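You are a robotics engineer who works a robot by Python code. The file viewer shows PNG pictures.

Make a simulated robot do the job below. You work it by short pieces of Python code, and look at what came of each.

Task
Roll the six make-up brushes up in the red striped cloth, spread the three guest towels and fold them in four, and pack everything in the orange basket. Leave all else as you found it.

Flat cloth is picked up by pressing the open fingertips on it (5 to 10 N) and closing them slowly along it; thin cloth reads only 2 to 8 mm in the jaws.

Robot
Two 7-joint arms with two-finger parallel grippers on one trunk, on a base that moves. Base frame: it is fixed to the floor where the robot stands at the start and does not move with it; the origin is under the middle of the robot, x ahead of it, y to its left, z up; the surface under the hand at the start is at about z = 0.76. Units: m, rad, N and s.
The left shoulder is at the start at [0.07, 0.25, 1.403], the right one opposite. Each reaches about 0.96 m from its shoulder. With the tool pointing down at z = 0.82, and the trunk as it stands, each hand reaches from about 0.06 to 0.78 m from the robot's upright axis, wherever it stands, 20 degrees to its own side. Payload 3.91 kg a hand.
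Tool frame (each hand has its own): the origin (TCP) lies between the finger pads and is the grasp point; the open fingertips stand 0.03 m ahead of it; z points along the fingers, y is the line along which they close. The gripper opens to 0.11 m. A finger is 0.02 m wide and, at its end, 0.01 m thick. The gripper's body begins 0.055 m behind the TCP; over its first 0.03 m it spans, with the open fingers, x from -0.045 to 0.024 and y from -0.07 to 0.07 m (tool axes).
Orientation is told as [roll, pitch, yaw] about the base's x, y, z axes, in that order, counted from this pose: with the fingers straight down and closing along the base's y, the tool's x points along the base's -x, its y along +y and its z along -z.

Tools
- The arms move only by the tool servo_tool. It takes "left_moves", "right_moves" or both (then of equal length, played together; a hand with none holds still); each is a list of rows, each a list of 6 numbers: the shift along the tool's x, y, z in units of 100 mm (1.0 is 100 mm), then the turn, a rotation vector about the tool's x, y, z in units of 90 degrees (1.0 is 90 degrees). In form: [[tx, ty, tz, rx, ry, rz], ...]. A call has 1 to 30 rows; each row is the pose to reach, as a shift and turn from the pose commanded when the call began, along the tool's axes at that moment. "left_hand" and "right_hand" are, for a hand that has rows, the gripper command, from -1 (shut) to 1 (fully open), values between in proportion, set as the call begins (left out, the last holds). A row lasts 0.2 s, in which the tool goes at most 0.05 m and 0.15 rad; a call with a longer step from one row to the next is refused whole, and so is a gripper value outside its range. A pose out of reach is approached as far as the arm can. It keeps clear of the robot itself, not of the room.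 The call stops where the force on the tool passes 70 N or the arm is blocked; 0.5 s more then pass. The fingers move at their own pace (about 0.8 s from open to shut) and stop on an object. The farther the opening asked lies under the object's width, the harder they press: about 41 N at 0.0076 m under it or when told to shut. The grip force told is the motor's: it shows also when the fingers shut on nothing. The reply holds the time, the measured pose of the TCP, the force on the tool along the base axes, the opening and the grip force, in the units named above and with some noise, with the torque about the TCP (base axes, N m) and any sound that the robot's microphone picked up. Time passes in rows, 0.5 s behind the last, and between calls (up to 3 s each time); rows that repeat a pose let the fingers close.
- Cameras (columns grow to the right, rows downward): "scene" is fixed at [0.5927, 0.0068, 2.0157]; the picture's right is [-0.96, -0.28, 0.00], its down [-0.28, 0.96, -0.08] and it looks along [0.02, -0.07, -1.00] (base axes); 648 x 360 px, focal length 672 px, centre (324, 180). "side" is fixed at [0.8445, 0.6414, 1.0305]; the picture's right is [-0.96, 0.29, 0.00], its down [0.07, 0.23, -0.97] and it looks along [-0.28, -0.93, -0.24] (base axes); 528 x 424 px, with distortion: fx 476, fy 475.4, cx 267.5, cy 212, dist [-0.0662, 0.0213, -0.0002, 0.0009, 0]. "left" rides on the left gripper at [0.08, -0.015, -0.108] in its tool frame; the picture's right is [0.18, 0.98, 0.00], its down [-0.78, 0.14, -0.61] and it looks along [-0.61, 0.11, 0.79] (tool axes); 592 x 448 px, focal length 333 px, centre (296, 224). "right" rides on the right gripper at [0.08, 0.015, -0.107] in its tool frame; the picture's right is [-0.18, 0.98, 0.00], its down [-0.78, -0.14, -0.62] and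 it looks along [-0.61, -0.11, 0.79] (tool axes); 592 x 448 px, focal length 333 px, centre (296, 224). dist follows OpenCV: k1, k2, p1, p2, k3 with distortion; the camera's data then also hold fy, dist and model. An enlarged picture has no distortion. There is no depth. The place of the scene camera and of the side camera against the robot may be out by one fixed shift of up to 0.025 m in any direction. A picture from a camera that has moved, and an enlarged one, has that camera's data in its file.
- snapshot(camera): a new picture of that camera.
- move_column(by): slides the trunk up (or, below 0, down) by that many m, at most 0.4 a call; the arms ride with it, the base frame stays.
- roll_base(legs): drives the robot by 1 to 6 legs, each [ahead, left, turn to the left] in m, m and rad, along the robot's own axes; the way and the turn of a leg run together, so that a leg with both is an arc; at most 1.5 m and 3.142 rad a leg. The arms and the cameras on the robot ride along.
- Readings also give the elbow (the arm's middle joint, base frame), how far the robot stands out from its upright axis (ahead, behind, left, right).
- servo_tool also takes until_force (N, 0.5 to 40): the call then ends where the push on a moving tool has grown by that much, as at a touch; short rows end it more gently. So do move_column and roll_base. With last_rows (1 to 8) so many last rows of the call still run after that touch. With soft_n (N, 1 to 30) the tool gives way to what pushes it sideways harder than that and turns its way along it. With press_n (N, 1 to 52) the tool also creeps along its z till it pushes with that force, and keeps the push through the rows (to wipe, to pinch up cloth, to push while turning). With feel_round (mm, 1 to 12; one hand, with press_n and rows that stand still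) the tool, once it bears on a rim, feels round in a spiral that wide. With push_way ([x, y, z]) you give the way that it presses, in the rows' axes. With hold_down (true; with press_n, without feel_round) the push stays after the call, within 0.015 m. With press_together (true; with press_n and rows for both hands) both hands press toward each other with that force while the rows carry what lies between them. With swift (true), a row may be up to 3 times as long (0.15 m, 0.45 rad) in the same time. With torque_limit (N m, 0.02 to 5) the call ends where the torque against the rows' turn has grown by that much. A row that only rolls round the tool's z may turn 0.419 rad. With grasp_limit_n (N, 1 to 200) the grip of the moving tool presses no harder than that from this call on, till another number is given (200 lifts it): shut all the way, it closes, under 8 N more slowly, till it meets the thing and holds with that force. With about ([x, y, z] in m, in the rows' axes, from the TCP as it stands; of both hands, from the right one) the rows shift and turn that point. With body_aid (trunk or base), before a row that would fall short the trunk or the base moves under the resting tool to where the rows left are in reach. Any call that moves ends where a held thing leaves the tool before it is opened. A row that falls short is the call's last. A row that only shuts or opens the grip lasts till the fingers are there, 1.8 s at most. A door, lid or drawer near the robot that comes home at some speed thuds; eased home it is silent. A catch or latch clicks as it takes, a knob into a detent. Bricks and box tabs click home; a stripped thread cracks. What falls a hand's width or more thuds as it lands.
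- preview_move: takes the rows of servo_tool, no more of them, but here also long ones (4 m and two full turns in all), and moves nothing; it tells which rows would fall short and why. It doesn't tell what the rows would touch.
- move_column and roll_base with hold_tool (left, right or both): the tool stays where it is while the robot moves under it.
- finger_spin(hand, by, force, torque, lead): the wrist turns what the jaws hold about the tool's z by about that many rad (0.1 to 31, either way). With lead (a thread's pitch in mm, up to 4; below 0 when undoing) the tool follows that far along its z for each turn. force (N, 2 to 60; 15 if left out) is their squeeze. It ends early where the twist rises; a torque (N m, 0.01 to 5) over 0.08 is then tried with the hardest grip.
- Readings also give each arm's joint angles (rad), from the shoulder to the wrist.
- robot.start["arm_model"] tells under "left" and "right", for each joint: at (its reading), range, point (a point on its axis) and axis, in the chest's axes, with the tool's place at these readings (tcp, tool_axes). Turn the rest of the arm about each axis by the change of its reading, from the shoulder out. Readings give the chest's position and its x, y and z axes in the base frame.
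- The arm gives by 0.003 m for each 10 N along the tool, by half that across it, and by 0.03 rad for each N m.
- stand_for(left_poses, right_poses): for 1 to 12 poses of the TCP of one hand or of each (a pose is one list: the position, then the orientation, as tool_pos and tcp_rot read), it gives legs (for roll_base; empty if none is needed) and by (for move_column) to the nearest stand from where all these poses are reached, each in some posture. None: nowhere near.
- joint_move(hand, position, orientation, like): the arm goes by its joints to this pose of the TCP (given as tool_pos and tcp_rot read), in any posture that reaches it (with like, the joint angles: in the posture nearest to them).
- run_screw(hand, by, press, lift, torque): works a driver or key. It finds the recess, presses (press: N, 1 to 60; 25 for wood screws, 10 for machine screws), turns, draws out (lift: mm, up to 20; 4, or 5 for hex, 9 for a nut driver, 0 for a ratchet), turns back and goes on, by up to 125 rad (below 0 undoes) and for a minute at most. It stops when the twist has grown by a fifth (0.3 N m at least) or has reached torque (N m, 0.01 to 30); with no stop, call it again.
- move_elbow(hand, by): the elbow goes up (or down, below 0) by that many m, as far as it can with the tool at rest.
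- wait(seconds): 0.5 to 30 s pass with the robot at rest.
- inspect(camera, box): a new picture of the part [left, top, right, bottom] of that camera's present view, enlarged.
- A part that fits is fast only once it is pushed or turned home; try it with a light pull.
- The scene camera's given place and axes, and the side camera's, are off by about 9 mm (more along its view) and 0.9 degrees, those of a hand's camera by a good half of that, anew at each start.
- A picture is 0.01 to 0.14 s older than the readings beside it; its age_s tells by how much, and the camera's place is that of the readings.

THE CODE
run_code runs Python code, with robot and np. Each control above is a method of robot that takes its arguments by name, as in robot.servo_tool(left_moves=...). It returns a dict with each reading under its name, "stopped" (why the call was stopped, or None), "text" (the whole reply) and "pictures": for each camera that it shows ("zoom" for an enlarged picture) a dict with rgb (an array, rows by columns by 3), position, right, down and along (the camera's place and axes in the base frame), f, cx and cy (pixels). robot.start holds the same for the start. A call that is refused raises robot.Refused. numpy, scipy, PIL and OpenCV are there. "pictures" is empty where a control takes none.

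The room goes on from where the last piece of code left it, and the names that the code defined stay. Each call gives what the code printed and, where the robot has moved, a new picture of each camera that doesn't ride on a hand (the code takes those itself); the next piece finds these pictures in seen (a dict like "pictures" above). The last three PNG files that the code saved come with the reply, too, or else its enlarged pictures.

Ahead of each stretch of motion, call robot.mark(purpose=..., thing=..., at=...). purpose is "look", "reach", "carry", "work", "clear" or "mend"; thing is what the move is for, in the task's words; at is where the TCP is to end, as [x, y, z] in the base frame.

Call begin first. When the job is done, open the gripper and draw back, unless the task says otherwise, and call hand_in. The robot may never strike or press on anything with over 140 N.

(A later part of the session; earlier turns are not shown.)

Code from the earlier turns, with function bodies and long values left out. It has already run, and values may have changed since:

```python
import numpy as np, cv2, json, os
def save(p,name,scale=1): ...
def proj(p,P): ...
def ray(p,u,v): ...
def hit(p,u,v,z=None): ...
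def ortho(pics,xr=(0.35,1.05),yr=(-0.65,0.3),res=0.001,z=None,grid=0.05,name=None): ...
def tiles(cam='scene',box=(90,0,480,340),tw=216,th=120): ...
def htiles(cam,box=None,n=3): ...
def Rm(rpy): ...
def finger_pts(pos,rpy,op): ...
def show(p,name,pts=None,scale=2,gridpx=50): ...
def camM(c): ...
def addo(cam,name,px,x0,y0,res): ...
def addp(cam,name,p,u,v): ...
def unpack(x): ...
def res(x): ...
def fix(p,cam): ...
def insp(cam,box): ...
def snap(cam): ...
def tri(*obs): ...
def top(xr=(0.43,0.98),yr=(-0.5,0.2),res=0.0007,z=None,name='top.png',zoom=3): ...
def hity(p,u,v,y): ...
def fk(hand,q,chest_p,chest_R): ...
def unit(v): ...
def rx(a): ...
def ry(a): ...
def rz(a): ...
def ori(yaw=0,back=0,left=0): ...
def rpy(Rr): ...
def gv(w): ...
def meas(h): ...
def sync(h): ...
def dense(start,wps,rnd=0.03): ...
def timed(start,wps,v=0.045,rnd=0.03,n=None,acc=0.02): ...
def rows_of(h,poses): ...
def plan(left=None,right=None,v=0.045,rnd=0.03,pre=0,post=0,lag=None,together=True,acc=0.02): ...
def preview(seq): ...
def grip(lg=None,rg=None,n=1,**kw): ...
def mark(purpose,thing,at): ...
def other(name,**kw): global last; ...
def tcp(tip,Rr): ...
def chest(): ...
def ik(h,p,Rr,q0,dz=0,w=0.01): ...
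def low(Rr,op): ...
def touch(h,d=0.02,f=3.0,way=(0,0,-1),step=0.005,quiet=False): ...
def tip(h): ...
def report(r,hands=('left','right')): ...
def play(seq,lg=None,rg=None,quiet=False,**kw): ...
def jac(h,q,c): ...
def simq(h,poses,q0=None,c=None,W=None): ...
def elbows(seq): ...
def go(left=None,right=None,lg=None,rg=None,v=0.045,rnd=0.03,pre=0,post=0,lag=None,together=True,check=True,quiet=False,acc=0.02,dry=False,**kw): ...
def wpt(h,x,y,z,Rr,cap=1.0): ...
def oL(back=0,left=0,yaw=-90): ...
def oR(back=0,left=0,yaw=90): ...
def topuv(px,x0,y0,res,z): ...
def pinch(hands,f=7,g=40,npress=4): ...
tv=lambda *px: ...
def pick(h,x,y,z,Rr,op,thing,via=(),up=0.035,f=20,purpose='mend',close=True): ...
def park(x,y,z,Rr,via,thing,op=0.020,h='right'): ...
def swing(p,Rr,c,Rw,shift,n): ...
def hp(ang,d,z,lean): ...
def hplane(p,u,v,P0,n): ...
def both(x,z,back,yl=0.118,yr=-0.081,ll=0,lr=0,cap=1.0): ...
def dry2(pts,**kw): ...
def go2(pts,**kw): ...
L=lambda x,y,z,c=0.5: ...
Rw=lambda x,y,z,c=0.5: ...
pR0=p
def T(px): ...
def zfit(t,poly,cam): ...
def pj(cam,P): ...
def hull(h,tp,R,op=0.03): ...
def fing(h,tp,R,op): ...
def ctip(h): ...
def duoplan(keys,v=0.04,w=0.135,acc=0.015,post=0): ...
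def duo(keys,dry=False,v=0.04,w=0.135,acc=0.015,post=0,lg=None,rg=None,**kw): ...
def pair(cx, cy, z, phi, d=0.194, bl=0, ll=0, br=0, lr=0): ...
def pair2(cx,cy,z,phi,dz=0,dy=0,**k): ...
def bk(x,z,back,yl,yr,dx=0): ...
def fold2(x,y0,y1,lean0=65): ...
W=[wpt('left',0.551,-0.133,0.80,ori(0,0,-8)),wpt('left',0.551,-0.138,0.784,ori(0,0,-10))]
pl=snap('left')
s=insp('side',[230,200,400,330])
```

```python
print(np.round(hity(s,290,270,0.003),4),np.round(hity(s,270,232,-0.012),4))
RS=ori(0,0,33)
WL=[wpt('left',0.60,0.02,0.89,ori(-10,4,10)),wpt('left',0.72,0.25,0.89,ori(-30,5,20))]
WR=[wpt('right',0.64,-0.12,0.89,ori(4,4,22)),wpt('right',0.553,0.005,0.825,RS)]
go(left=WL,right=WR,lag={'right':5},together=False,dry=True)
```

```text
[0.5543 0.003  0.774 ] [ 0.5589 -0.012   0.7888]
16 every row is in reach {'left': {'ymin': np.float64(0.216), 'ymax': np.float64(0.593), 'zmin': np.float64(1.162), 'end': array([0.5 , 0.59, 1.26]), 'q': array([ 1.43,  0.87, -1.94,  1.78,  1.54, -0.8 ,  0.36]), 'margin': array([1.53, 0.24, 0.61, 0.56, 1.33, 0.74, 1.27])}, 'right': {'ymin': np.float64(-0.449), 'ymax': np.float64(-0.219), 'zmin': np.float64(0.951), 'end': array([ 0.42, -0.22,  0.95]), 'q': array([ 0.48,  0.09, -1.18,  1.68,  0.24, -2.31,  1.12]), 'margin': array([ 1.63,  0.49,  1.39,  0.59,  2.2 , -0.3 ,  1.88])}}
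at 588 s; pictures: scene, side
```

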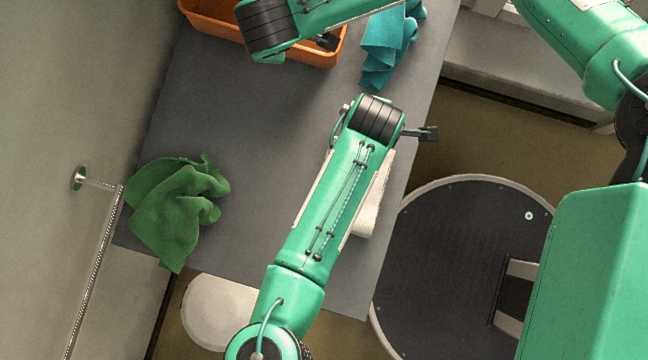

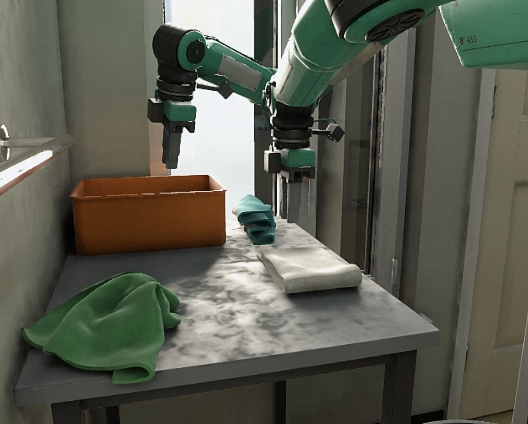

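```python
mark('reach','grey guest towel',[0.553,0.005,0.805])
r=go(left=WL,right=WR,lag={'right':5},together=False,rg=0.042,lg=0.03)
p=snap('right'); show(p,'a.png')
s=insp('side',[230,200,400,330]); show(s,'c.png',scale=2)
top((0.43,0.70),(-0.22,0.12),0.0004,0.775,name='top.png',zoom=3)
```

```text
err l [-2.1  1.4  1.6] [0.15 0.27 0.65]
  err r [ 0.7 -0.1 -1.4] [-0.12 -0.    0.06]
t 592.3 stopped: None
 l p [0.7173, 0.2656, 0.9202] rpy [-15.2, -13.7, -26.6] F [-0.5, -0.9, 0.4] op 0.0300 g 0 elb [0.5, 0.6, 1.26] q [1.45, 0.88, -1.96, 1.81, 1.52, -0.8, 0.41]
 r p [0.5527, 0.0202, 0.8488] rpy [-33.1, 0.0, 0.1] F [0.8, 0.3, -1.0] op 0.0420 g 0 elb [0.6, -0.22, 1.15] q [1.19, 0.09, -1.98, 1.7, 1.22, -1.78, 1.76]
at 592 s; pictures: scene, side, a.png, c.png, top.png
```

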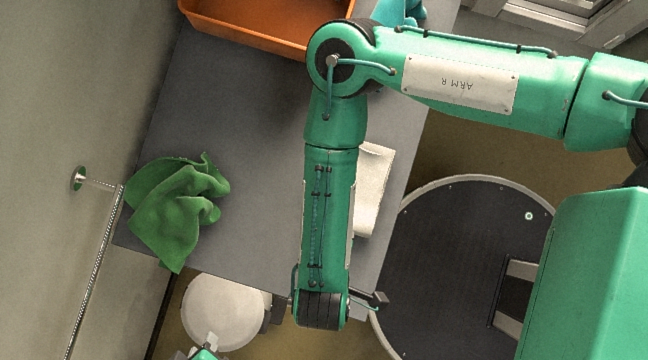

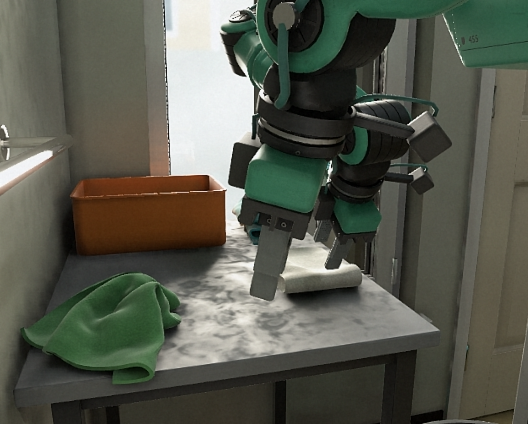

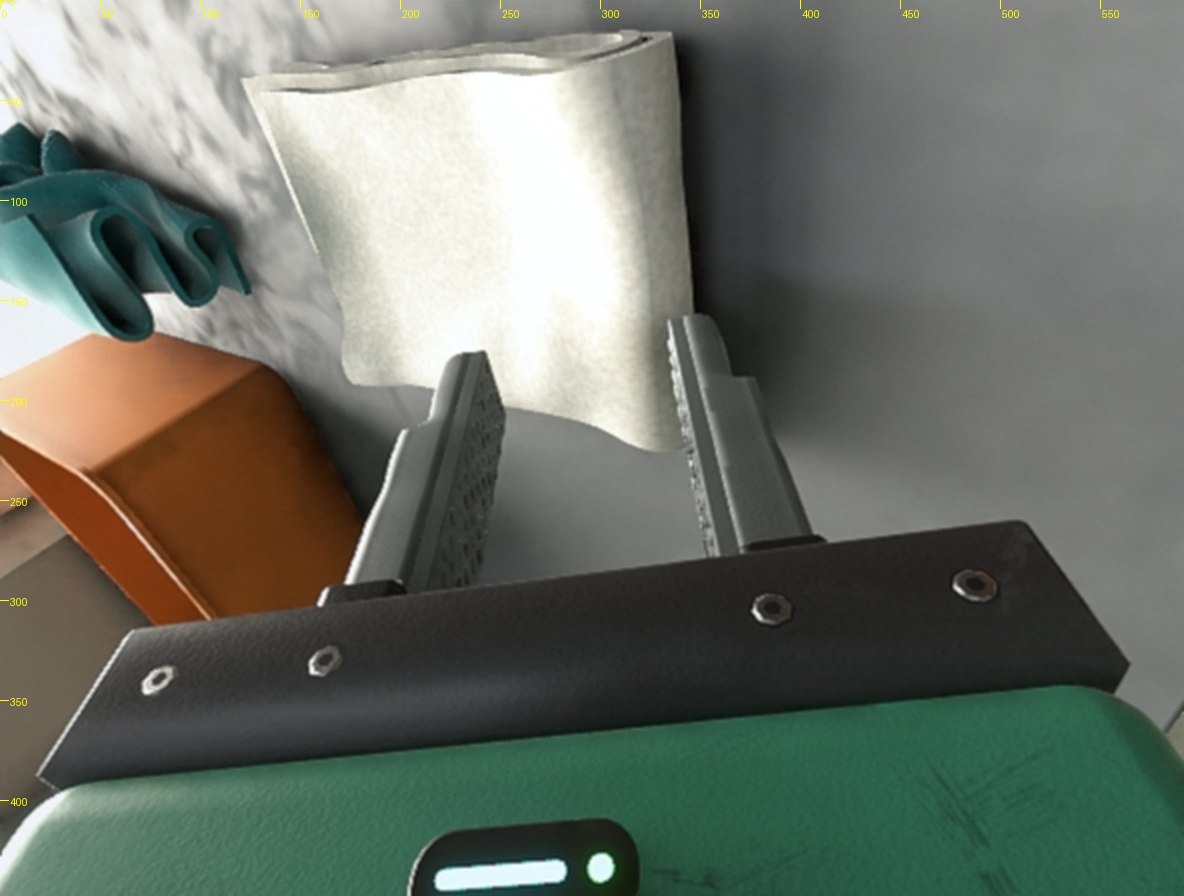

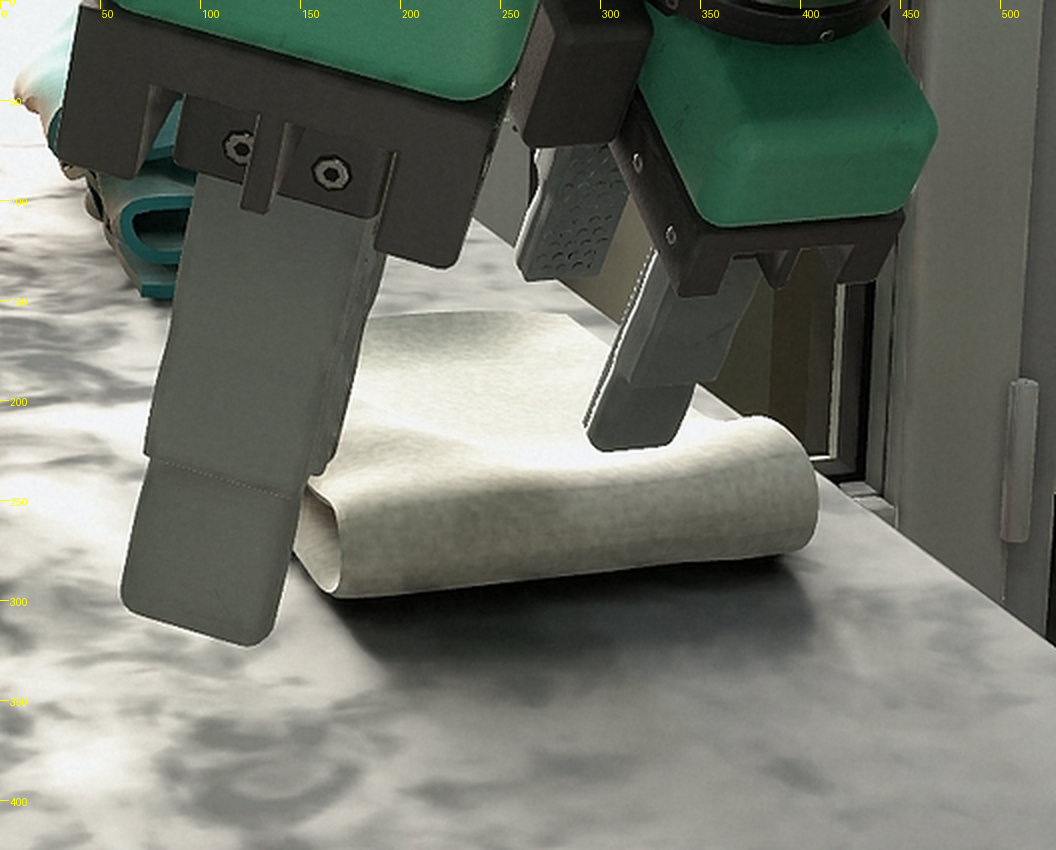

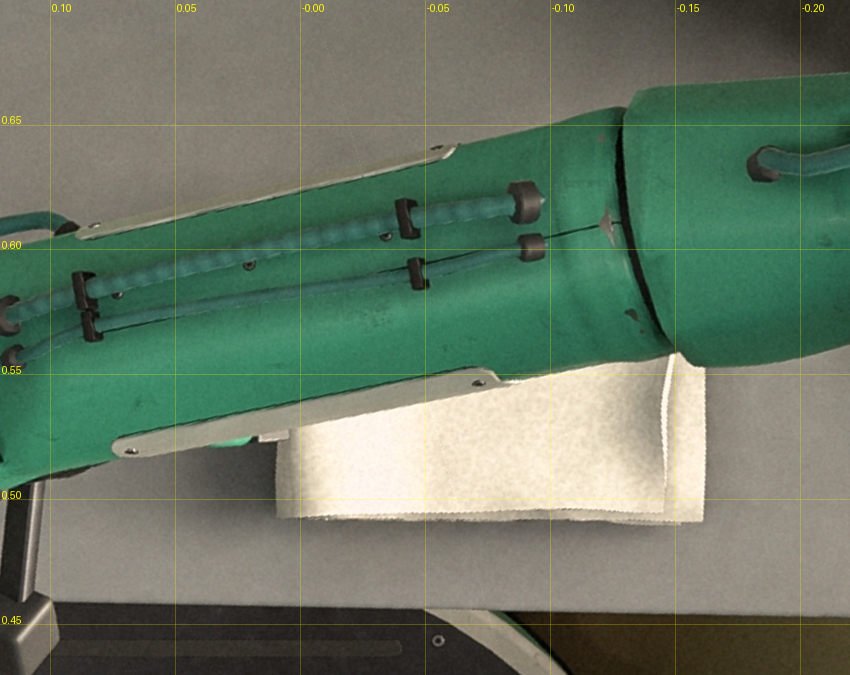

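```python
r=go(right=[wpt('right',0.553,-0.003,0.79,RS),wpt('right',0.553,-0.007,0.7775,RS)],v=0.018,rnd=0.008)
p=snap('right'); show(p,'a.png')
r=go(right=[wpt('right',0.553,-0.013,0.772,RS)],v=0.002,acc=0.002,rg=0.0,post=2,grasp_limit_n=7,check=False)
r=grip(rg=0.0,n=2,grasp_limit_n=30)
p=snap('right'); show(p,'b.png')
s=insp('side',[260,220,400,330]); show(s,'c.png',scale=2)
```

```text
err r [ 0.1 -0.3 -0.4] [-0.17 -0.    0.11]
t 593.5 stopped: None
 r p [0.5521, 0.008, 0.8023] rpy [-33.2, 0.0, 0.1] F [0.5, 0.3, -1.0] op 0.0420 g 0 elb [0.59, -0.22, 1.12] q [1.13, 0.1, -2.03, 1.63, 1.15, -1.72, 1.73]
  err r [0.1 0.5 0.8] [-0.29 -0.11 -0.23]
t 595.2 stopped: None
 r p [0.5521, 0.0028, 0.798] rpy [-33.3, -0.1, -0.2] F [0.3, 0.4, -0.7] op 0.0196 g 3 elb [0.59, -0.22, 1.13] q [1.13, 0.1, -2.04, 1.62, 1.15, -1.7, 1.74]
 extra {'left_mean force': [-0.46, -0.81, 0.4], 'right_mean force': [0.38, 0.18, -0.88]}
  err r [ 0.5  0.2 -0.1] [-0.    0.11 -0.29]
t 595.8 stopped: None
 r p [0.5526, 0.003, 0.7979] rpy [-33.0, 0.1, -0.3] F [0.4, 0.0, -0.3] op 0.0148 g 21 elb [0.59, -0.22, 1.12] q [1.13, 0.1, -2.04, 1.62, 1.15, -1.7, 1.73]
 extra {'left_mean force': [-0.55, -0.84, 0.33], 'right_mean force': [0.37, 0.32, -0.43]}
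at 596 s; pictures: scene, side, a.png, b.png, c.png
```

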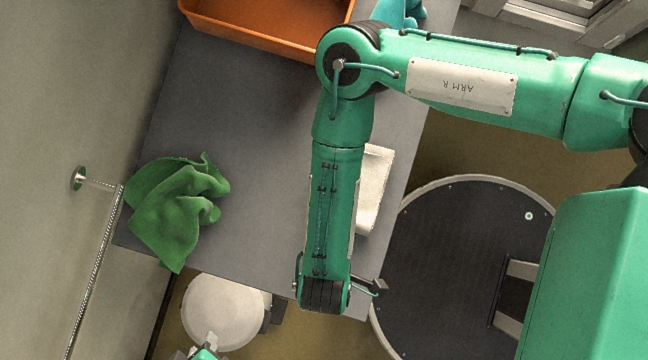

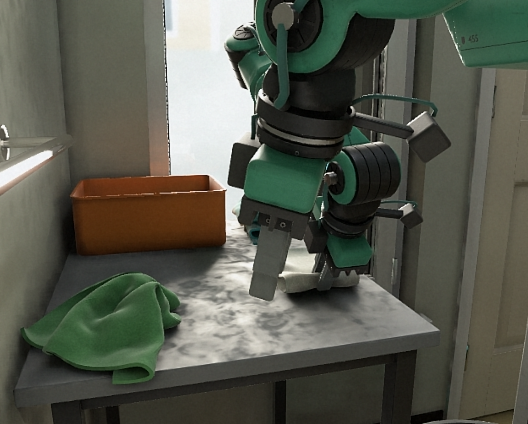

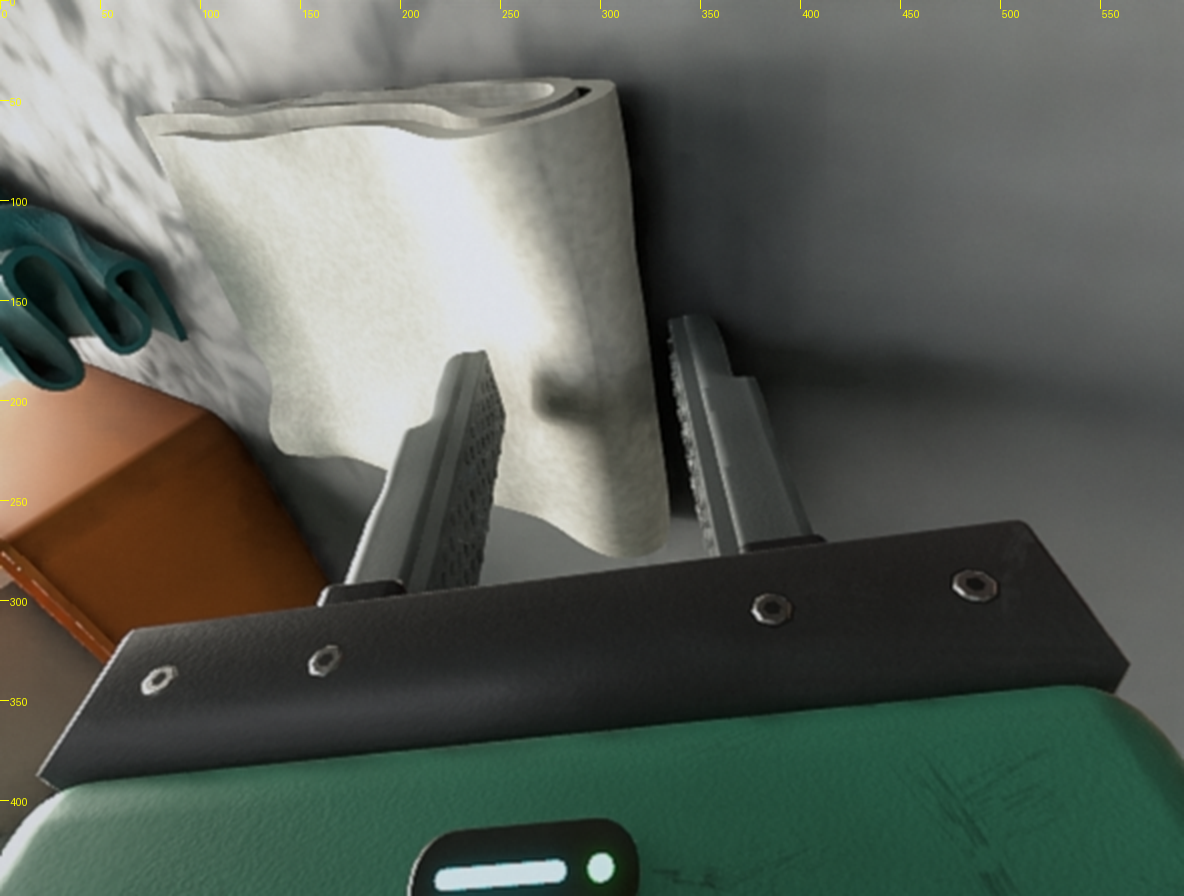

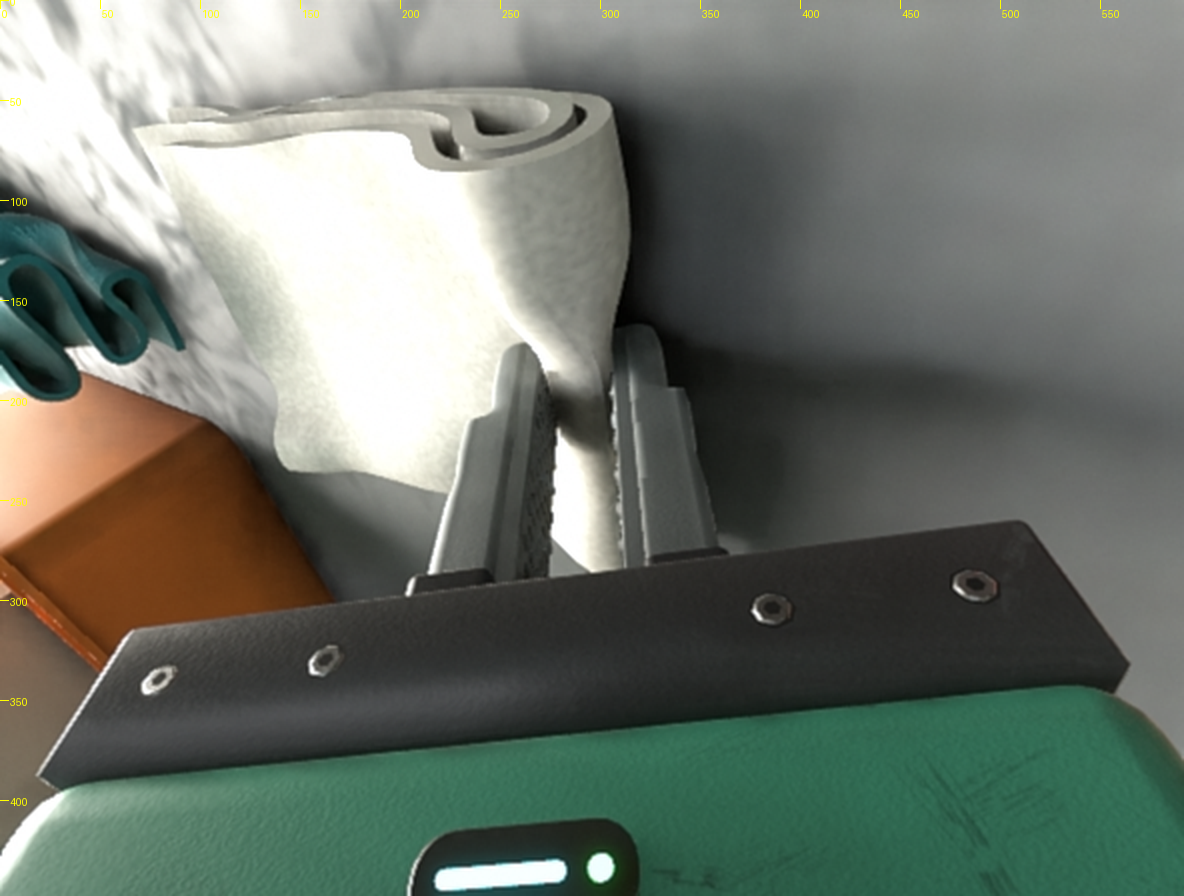

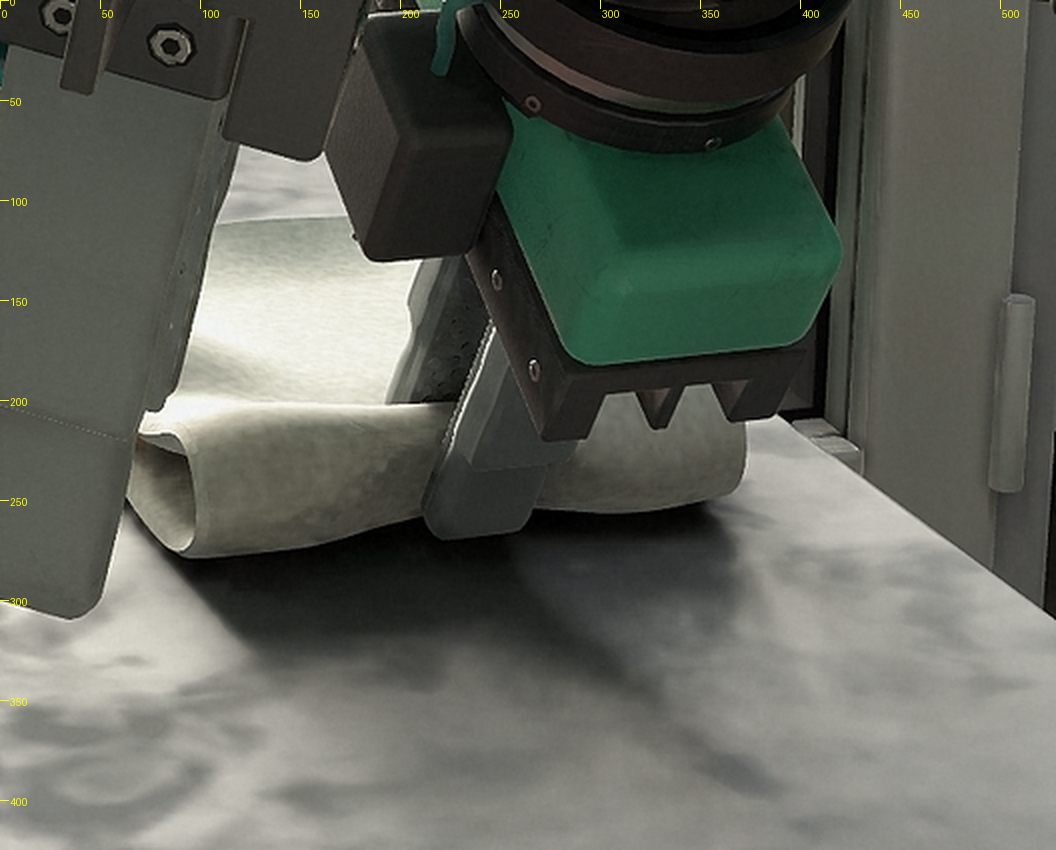

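```python
mark('carry','grey guest towel',[0.77,-0.355,0.81])
W1=[wpt('right',0.555,-0.028,0.83,ori(0,0,28)),wpt('right',0.565,-0.075,0.91,ori(5,4,20)),wpt('right',0.62,-0.13,0.985,ori(20,14,14))]
W2=[wpt('right',0.74,-0.22,1.06,ori(55,28,12)),wpt('right',0.875,-0.352,1.055,ori(88,32,8))]
W3=[wpt('right',0.888,-0.355,0.95,ori(88,22,3)),wpt('right',0.83,-0.355,0.85,ori(88,20,0)),wpt('right',0.777,-0.355,0.785,ori(88,20,0))]
go(right=W1+W2,dry=True)
go(right=W1+W2+W3,dry=True,v=0.049)
```

```text
17 every row is in reach {'right': {'ymin': np.float64(-0.523), 'ymax': np.float64(-0.231), 'zmin': np.float64(1.134), 'end': array([ 0.46, -0.52,  1.35]), 'q': array([ 1.82,  0.98, -2.08,  1.68,  1.14, -0.93, -0.68]), 'margin': array([1.15, 0.53, 0.49, 0.28, 1.69, 0.31, 1.26])}}
23 every row is in reach {'right': {'ymin': np.float64(-0.523), 'ymax': np.float64(-0.232), 'zmin': np.float64(1.134), 'end': array([ 0.48, -0.51,  1.24]), 'q': array([ 1.38,  0.93, -2.16,  1.52,  1.06, -0.59, -0.56]), 'margin': array([1.15, 0.53, 0.41, 0.28, 1.5 , 0.31, 1.26])}}
at 596 s; pictures: scene, side
```

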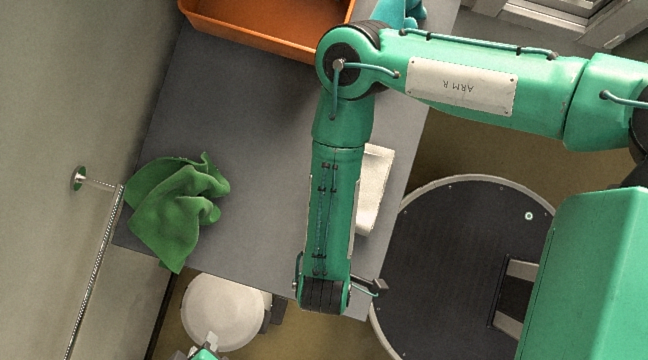

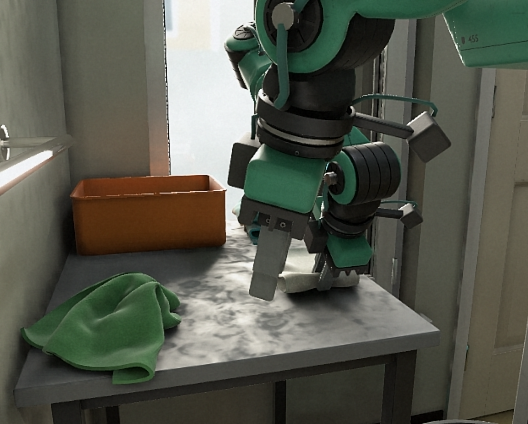

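```python
r=go(right=W1)
p=snap('right'); show(p,'b.png')
s=insp('side',[200,80,420,300]); show(s,'c.png',scale=2)
go(right=W2+W3,dry=True)
```

```text
err r [-1.3 -0.5  0.2] [-0.23 -0.21 -0.23]
t 597.9 stopped: None
 r p [0.6104, -0.1245, 1.0134] rpy [-18.4, -8.0, 22.8] F [-0.1, 0.2, -1.9] op 0.0132 g 22 elb [0.56, -0.44, 1.29] q [1.57, 0.68, -1.91, 2.26, 1.1, -1.57, 1.27]
18 every row is in reach {'right': {'ymin': np.float64(-0.524), 'ymax': np.float64(-0.441), 'zmin': np.float64(1.242), 'end': array([ 0.48, -0.51,  1.24]), 'q': array([ 1.38,  0.93, -2.15,  1.53,  1.06, -0.59, -0.56]), 'margin': array([1.15, 1.1 , 0.42, 0.27, 1.51, 0.46, 1.81])}}
at 600 s; pictures: scene, side, b.png, c.png
```

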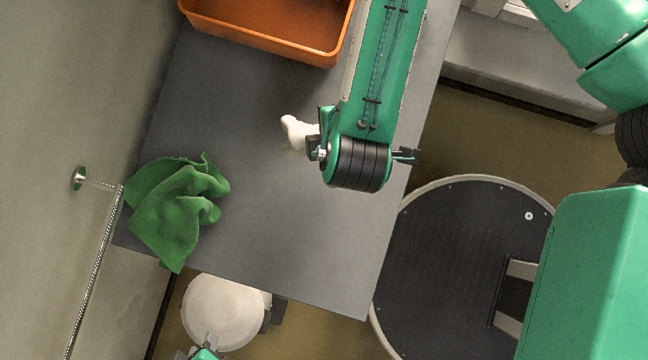

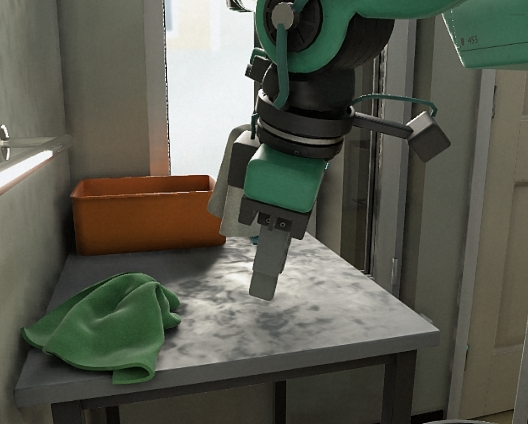

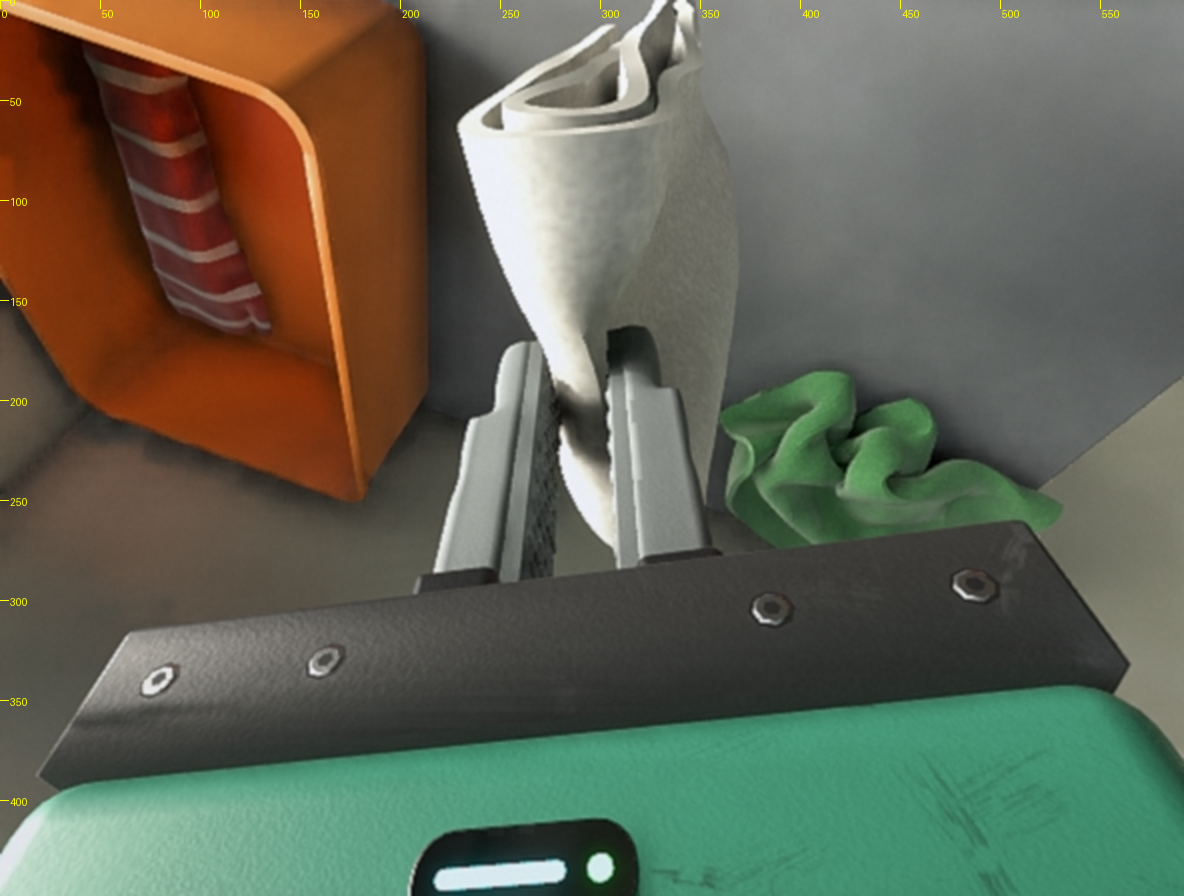

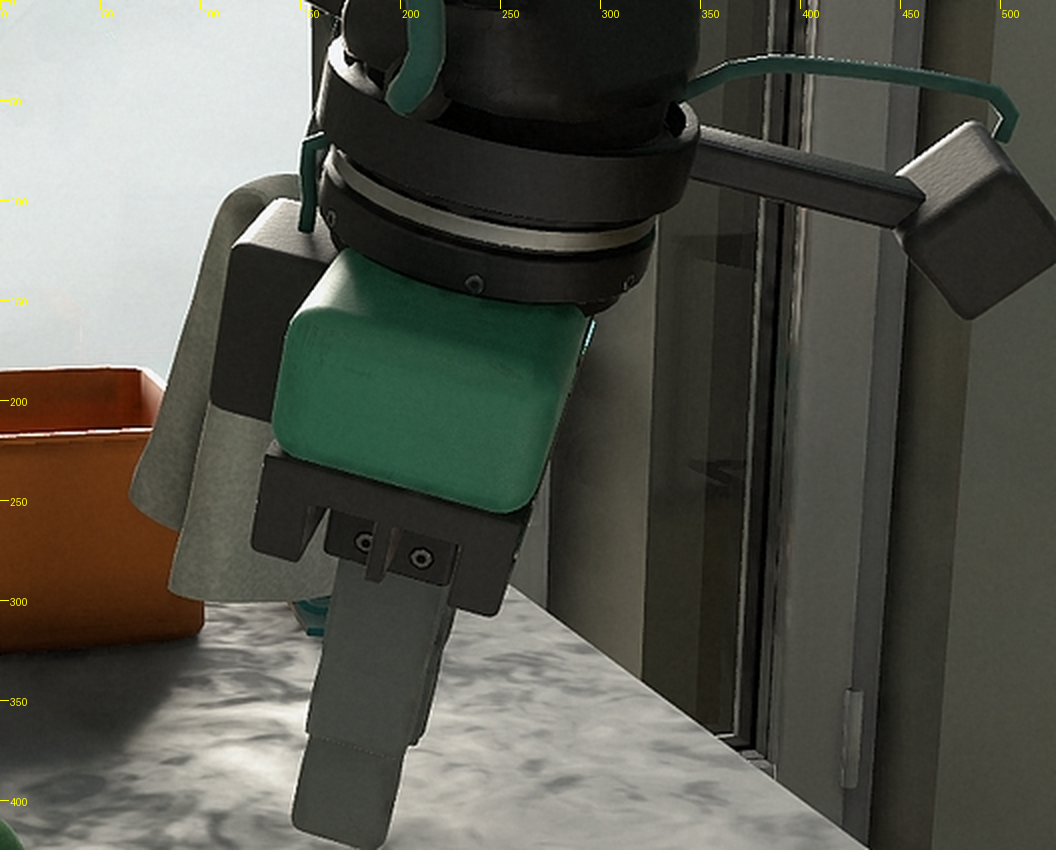

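```python
top((0.58,0.98),(-0.45,-0.22),0.0005,0.876,name='top.png',zoom=3)
for (b1,l1,b2,l2) in [(22,14,15,10),(15,15,12,12),(25,20,18,14)]:
    W2=[wpt('right',0.74,-0.21,1.06,ori(55,b1,l1)),wpt('right',0.875,-0.355,1.055,ori(88,b1,l1))]
    W3=[wpt('right',0.885,-0.358,0.95,ori(88,b2,l2)),wpt('right',0.83,-0.356,0.85,ori(88,17,7)),wpt('right',0.777,-0.355,0.785,ori(88,20,4))]
    go(right=W2,dry=True)
    go(right=W2+W3,dry=True)
```

```text
11 every row is in reach {'right': {'ymin': np.float64(-0.503), 'ymax': np.float64(-0.44), 'zmin': np.float64(1.299), 'end': array([ 0.49, -0.5 ,  1.35]), 'q': array([ 1.79,  0.9 , -2.03,  1.57,  1.26, -1.15, -0.8 ]), 'margin': array([1.16, 1.1 , 0.54, 0.27, 1.6 , 0.46, 1.81])}}
18 every row is in reach {'right': {'ymin': np.float64(-0.508), 'ymax': np.float64(-0.44), 'zmin': np.float64(1.235), 'end': array([ 0.48, -0.51,  1.23]), 'q': array([ 1.34,  0.93, -2.1 ,  1.54,  0.97, -0.68, -0.51]), 'margin': array([1.16, 1.1 , 0.46, 0.27, 1.52, 0.46, 1.81])}}
11 every row is in reach {'right': {'ymin': np.float64(-0.49), 'ymax': np.float64(-0.44), 'zmin': np.float64(1.299), 'end': array([ 0.51, -0.49,  1.35]), 'q': array([ 1.76,  0.84, -1.97,  1.48,  1.35, -1.27, -0.87]), 'margin': array([1.18, 1.1 , 0.59, 0.28, 1.51, 0.46, 1.82])}}
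18 every row is in reach {'right': {'ymin': np.float64(-0.511), 'ymax': np.float64(-0.44), 'zmin': np.float64(1.229), 'end': array([ 0.47, -0.51,  1.23]), 'q': array([ 1.31,  0.94, -2.05,  1.54,  0.96, -0.7 , -0.53]), 'margin': array([1.18, 1.1 , 0.51, 0.28, 1.5 , 0.46, 1.82])}}
12 every row is in reach {'right': {'ymin': np.float64(-0.494), 'ymax': np.float64(-0.438), 'zmin': np.float64(1.298), 'end': array([ 0.5 , -0.49,  1.36]), 'q': array([ 1.83,  0.87, -2.11,  1.62,  1.14, -1.15, -0.71]), 'margin': array([1.13, 1.09, 0.46, 0.27, 1.72, 0.45, 1.8 ])}}
18 every row is in reach {'right': {'ymin': np.float64(-0.506), 'ymax': np.float64(-0.438), 'zmin': np.float64(1.24), 'end': array([ 0.48, -0.51,  1.24]), 'q': array([ 1.37,  0.92, -2.14,  1.54,  0.98, -0.67, -0.5 ]), 'margin': array([1.13, 1.09, 0.42, 0.27, 1.6 , 0.45, 1.81])}}
at 600 s; pictures: scene, side, top.png
```

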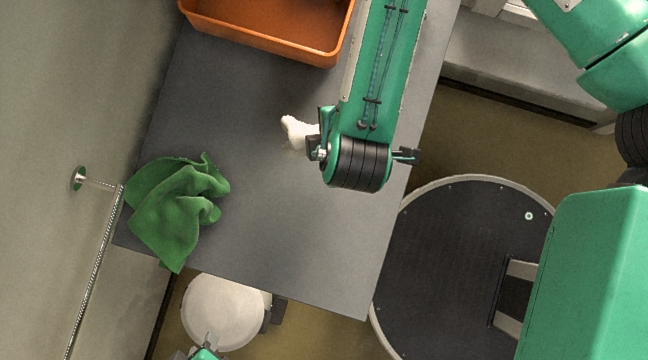

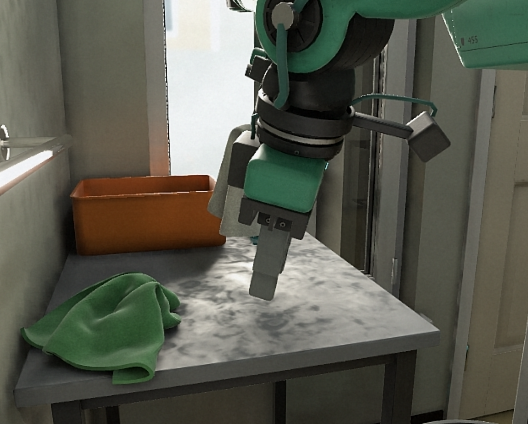

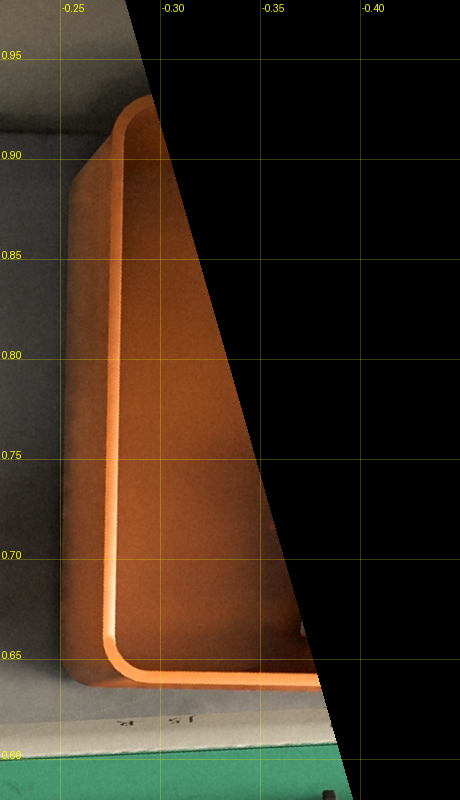

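```python
print([np.round(hit(pR0,*uv,0.772),3) for uv in [(239,50),(233,85),(242,120),(250,160),(262,195),(278,248)]])
W2=[wpt('right',0.73,-0.20,1.06,ori(55,20,13)),wpt('right',0.86,-0.338,1.055,ori(88,18,12))]
r=go(right=W2)
p=snap('right'); show(p,'b.png')
s=insp('side',[40,40,260,260]); show(s,'c.png',scale=2)
```

```text
[array([ 0.687, -0.41 ,  0.772]), array([ 0.714, -0.423,  0.772]), array([ 0.747, -0.422,  0.772]), array([ 0.787, -0.424,  0.772]), array([ 0.827, -0.42 ,  0.772]), array([ 0.894, -0.415,  0.772])]
  err r [-0.3 -0.1  0.7] [-0.03 -0.22 -0.18]
t 603.7 stopped: None
 r p [0.8494, -0.3332, 1.0836] rpy [-18.6, 11.4, 87.8] F [0.0, 0.1, -1.6] op 0.0090 g 21 elb [0.49, -0.5, 1.35] q [1.78, 0.9, -1.97, 1.61, 1.31, -1.22, -0.78]
at 605 s; pictures: scene, side, b.png, c.png
```

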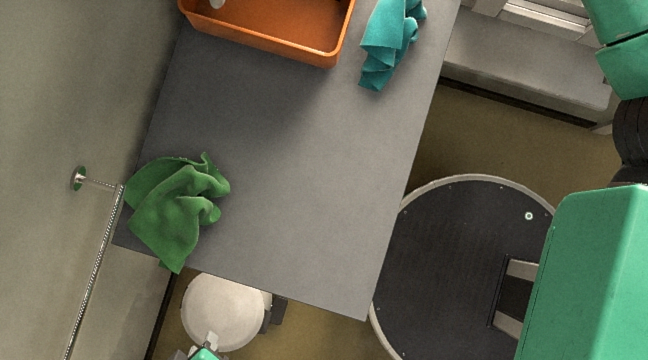

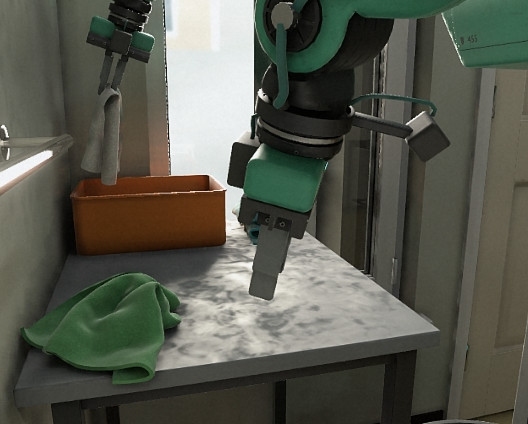

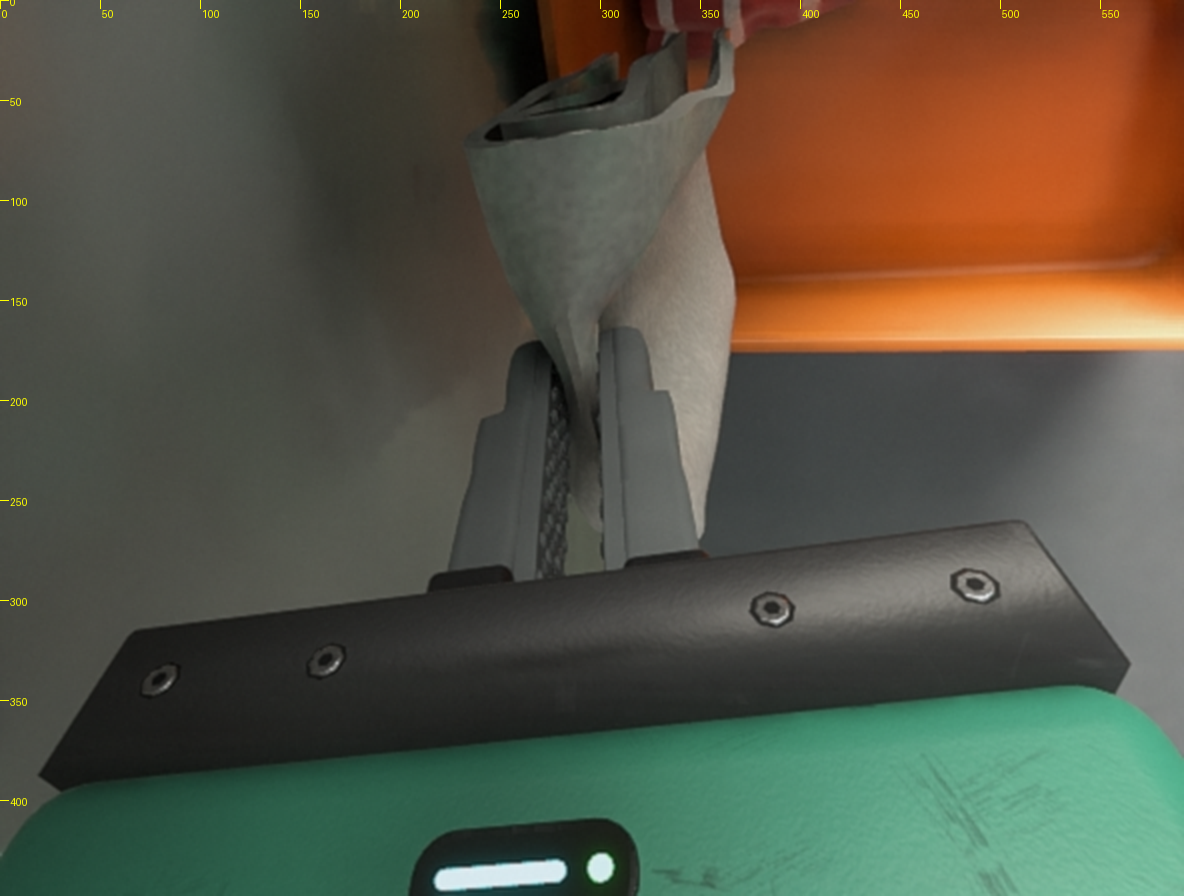

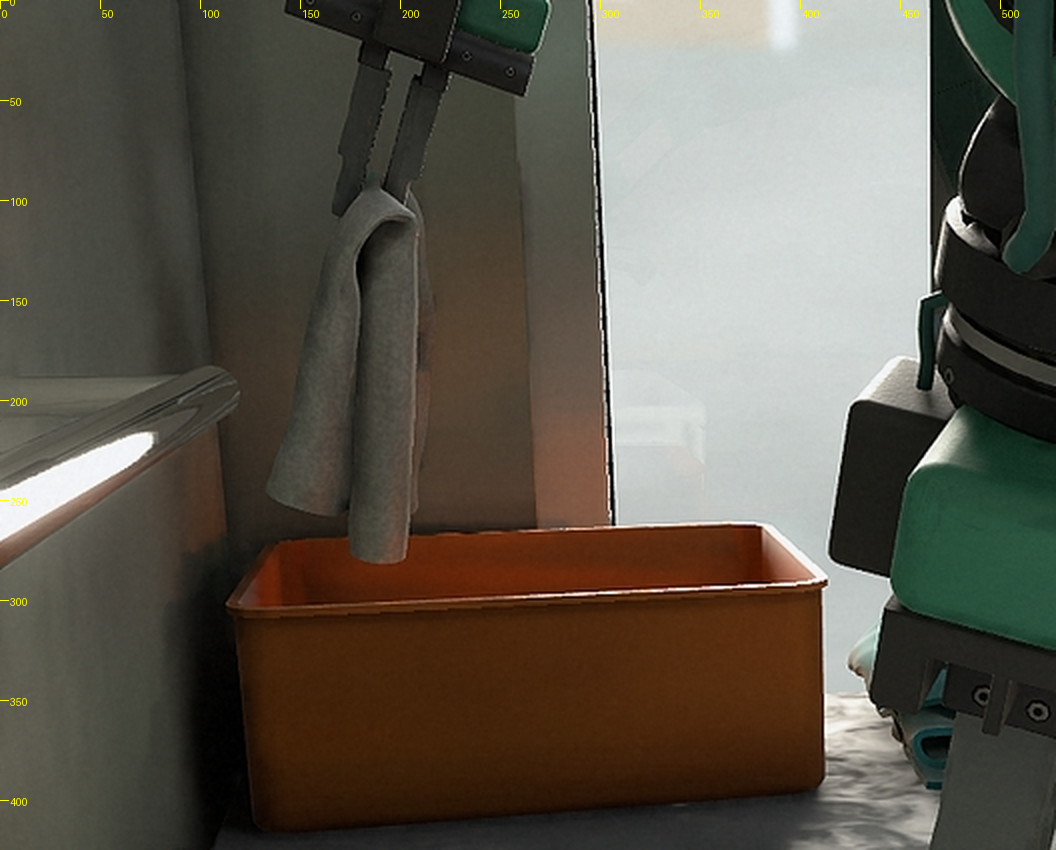

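```python
W3=[wpt('right',0.872,-0.345,0.99,ori(88,16,10)),wpt('right',0.884,-0.347,0.94,ori(88,16,8)),wpt('right',0.84,-0.349,0.89,ori(88,16,6)),wpt('right',0.785,-0.35,0.83,ori(88,15,5)),wpt('right',0.752,-0.35,0.80,ori(88,13,4))]
H=hull('right',(0.748,-0.35,0.784),ori(88,13,4)); print(H[H[:,2]<0.885].min(0).round(3),H[H[:,2]<0.885].max(0).round(3))
go(right=W3,dry=True)
r=go(right=W3,v=0.028,rnd=0.02)
p=snap('right'); show(p,'b.png')
s=insp('side',[40,100,260,260]); show(s,'c.png',scale=2)
```

```text
[ 0.66  -0.37   0.777] [ 0.798 -0.296  0.884]
9 every row is in reach {'right': {'ymin': np.float64(-0.514), 'ymax': np.float64(-0.483), 'zmin': np.float64(1.244), 'end': array([ 0.47, -0.51,  1.24]), 'q': array([ 1.37,  0.95, -2.08,  1.59,  1.12, -0.8 , -0.63]), 'margin': array([1.22, 1.23, 0.49, 0.92, 1.52, 0.81, 2.16])}}
Traceback (most recent call last):
  File "code194", line 4, in <module>
    r=go(right=W3,v=0.028,rnd=0.02)
  File "code28", line 14, in go
    if 'right' in el and el['right']['ymin']<-0.512: raise RuntimeError('elbow '+str(el))
                                                     ^^^^^^^^^^^^^^^^^^^^^^^^^^^^^^^^^^^^
RuntimeError: elbow {'right': {'ymin': np.float64(-0.514), 'ymax': np.float64(-0.481), 'zmin': np.float64(1.244), 'end': array([ 0.47, -0.51,  1.24]), 'q': array([ 1.37,  0.95, -2.08,  1.59,  1.12, -0.8 , -0.63]), 'margin': array([1.22, 1.23, 0.49, 0.92, 1.52, 0.81, 2.15])}}
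at 605 s; pictures: scene, side
```

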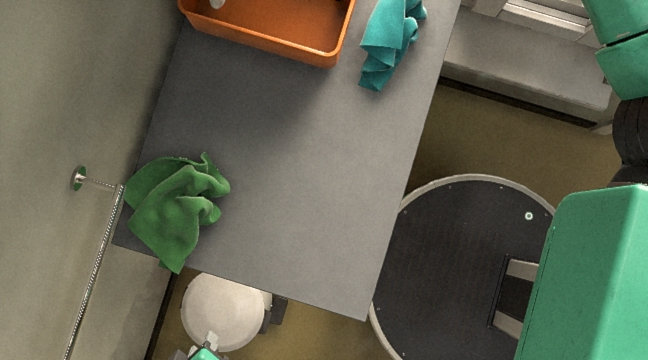

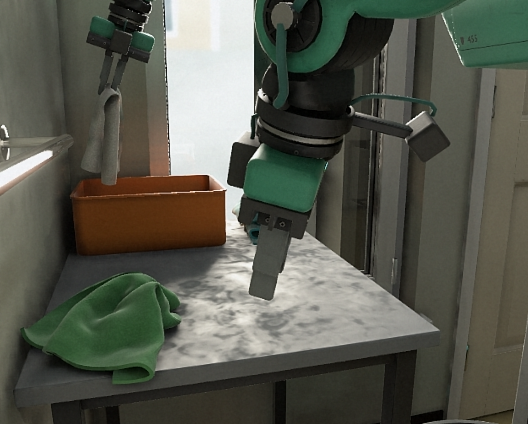

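```python
W3=[wpt('right',0.872,-0.344,0.99,ori(88,16,11)),wpt('right',0.884,-0.345,0.94,ori(88,16,9)),wpt('right',0.84,-0.347,0.89,ori(88,16,8)),wpt('right',0.785,-0.348,0.83,ori(88,15,7)),wpt('right',0.752,-0.349,0.80,ori(88,13,7))]
r=go(right=W3,v=0.028,rnd=0.02)
p=snap('right'); show(p,'b.png')
s=insp('side',[40,100,260,260]); show(s,'c.png',scale=2)
```

```text
err r [-0.4  0.1 -0.1] [ 0.07  0.05 -0.04]
t 607.4 stopped: None
 r p [0.7439, -0.3463, 0.8289] rpy [-13.2, 6.5, 88.0] F [-0.4, 0.0, -0.8] op 0.0090 g 21 elb [0.48, -0.51, 1.25] q [1.39, 0.93, -2.11, 1.61, 1.07, -0.85, -0.56]
at 607 s; pictures: scene, side, b.png, c.png
```

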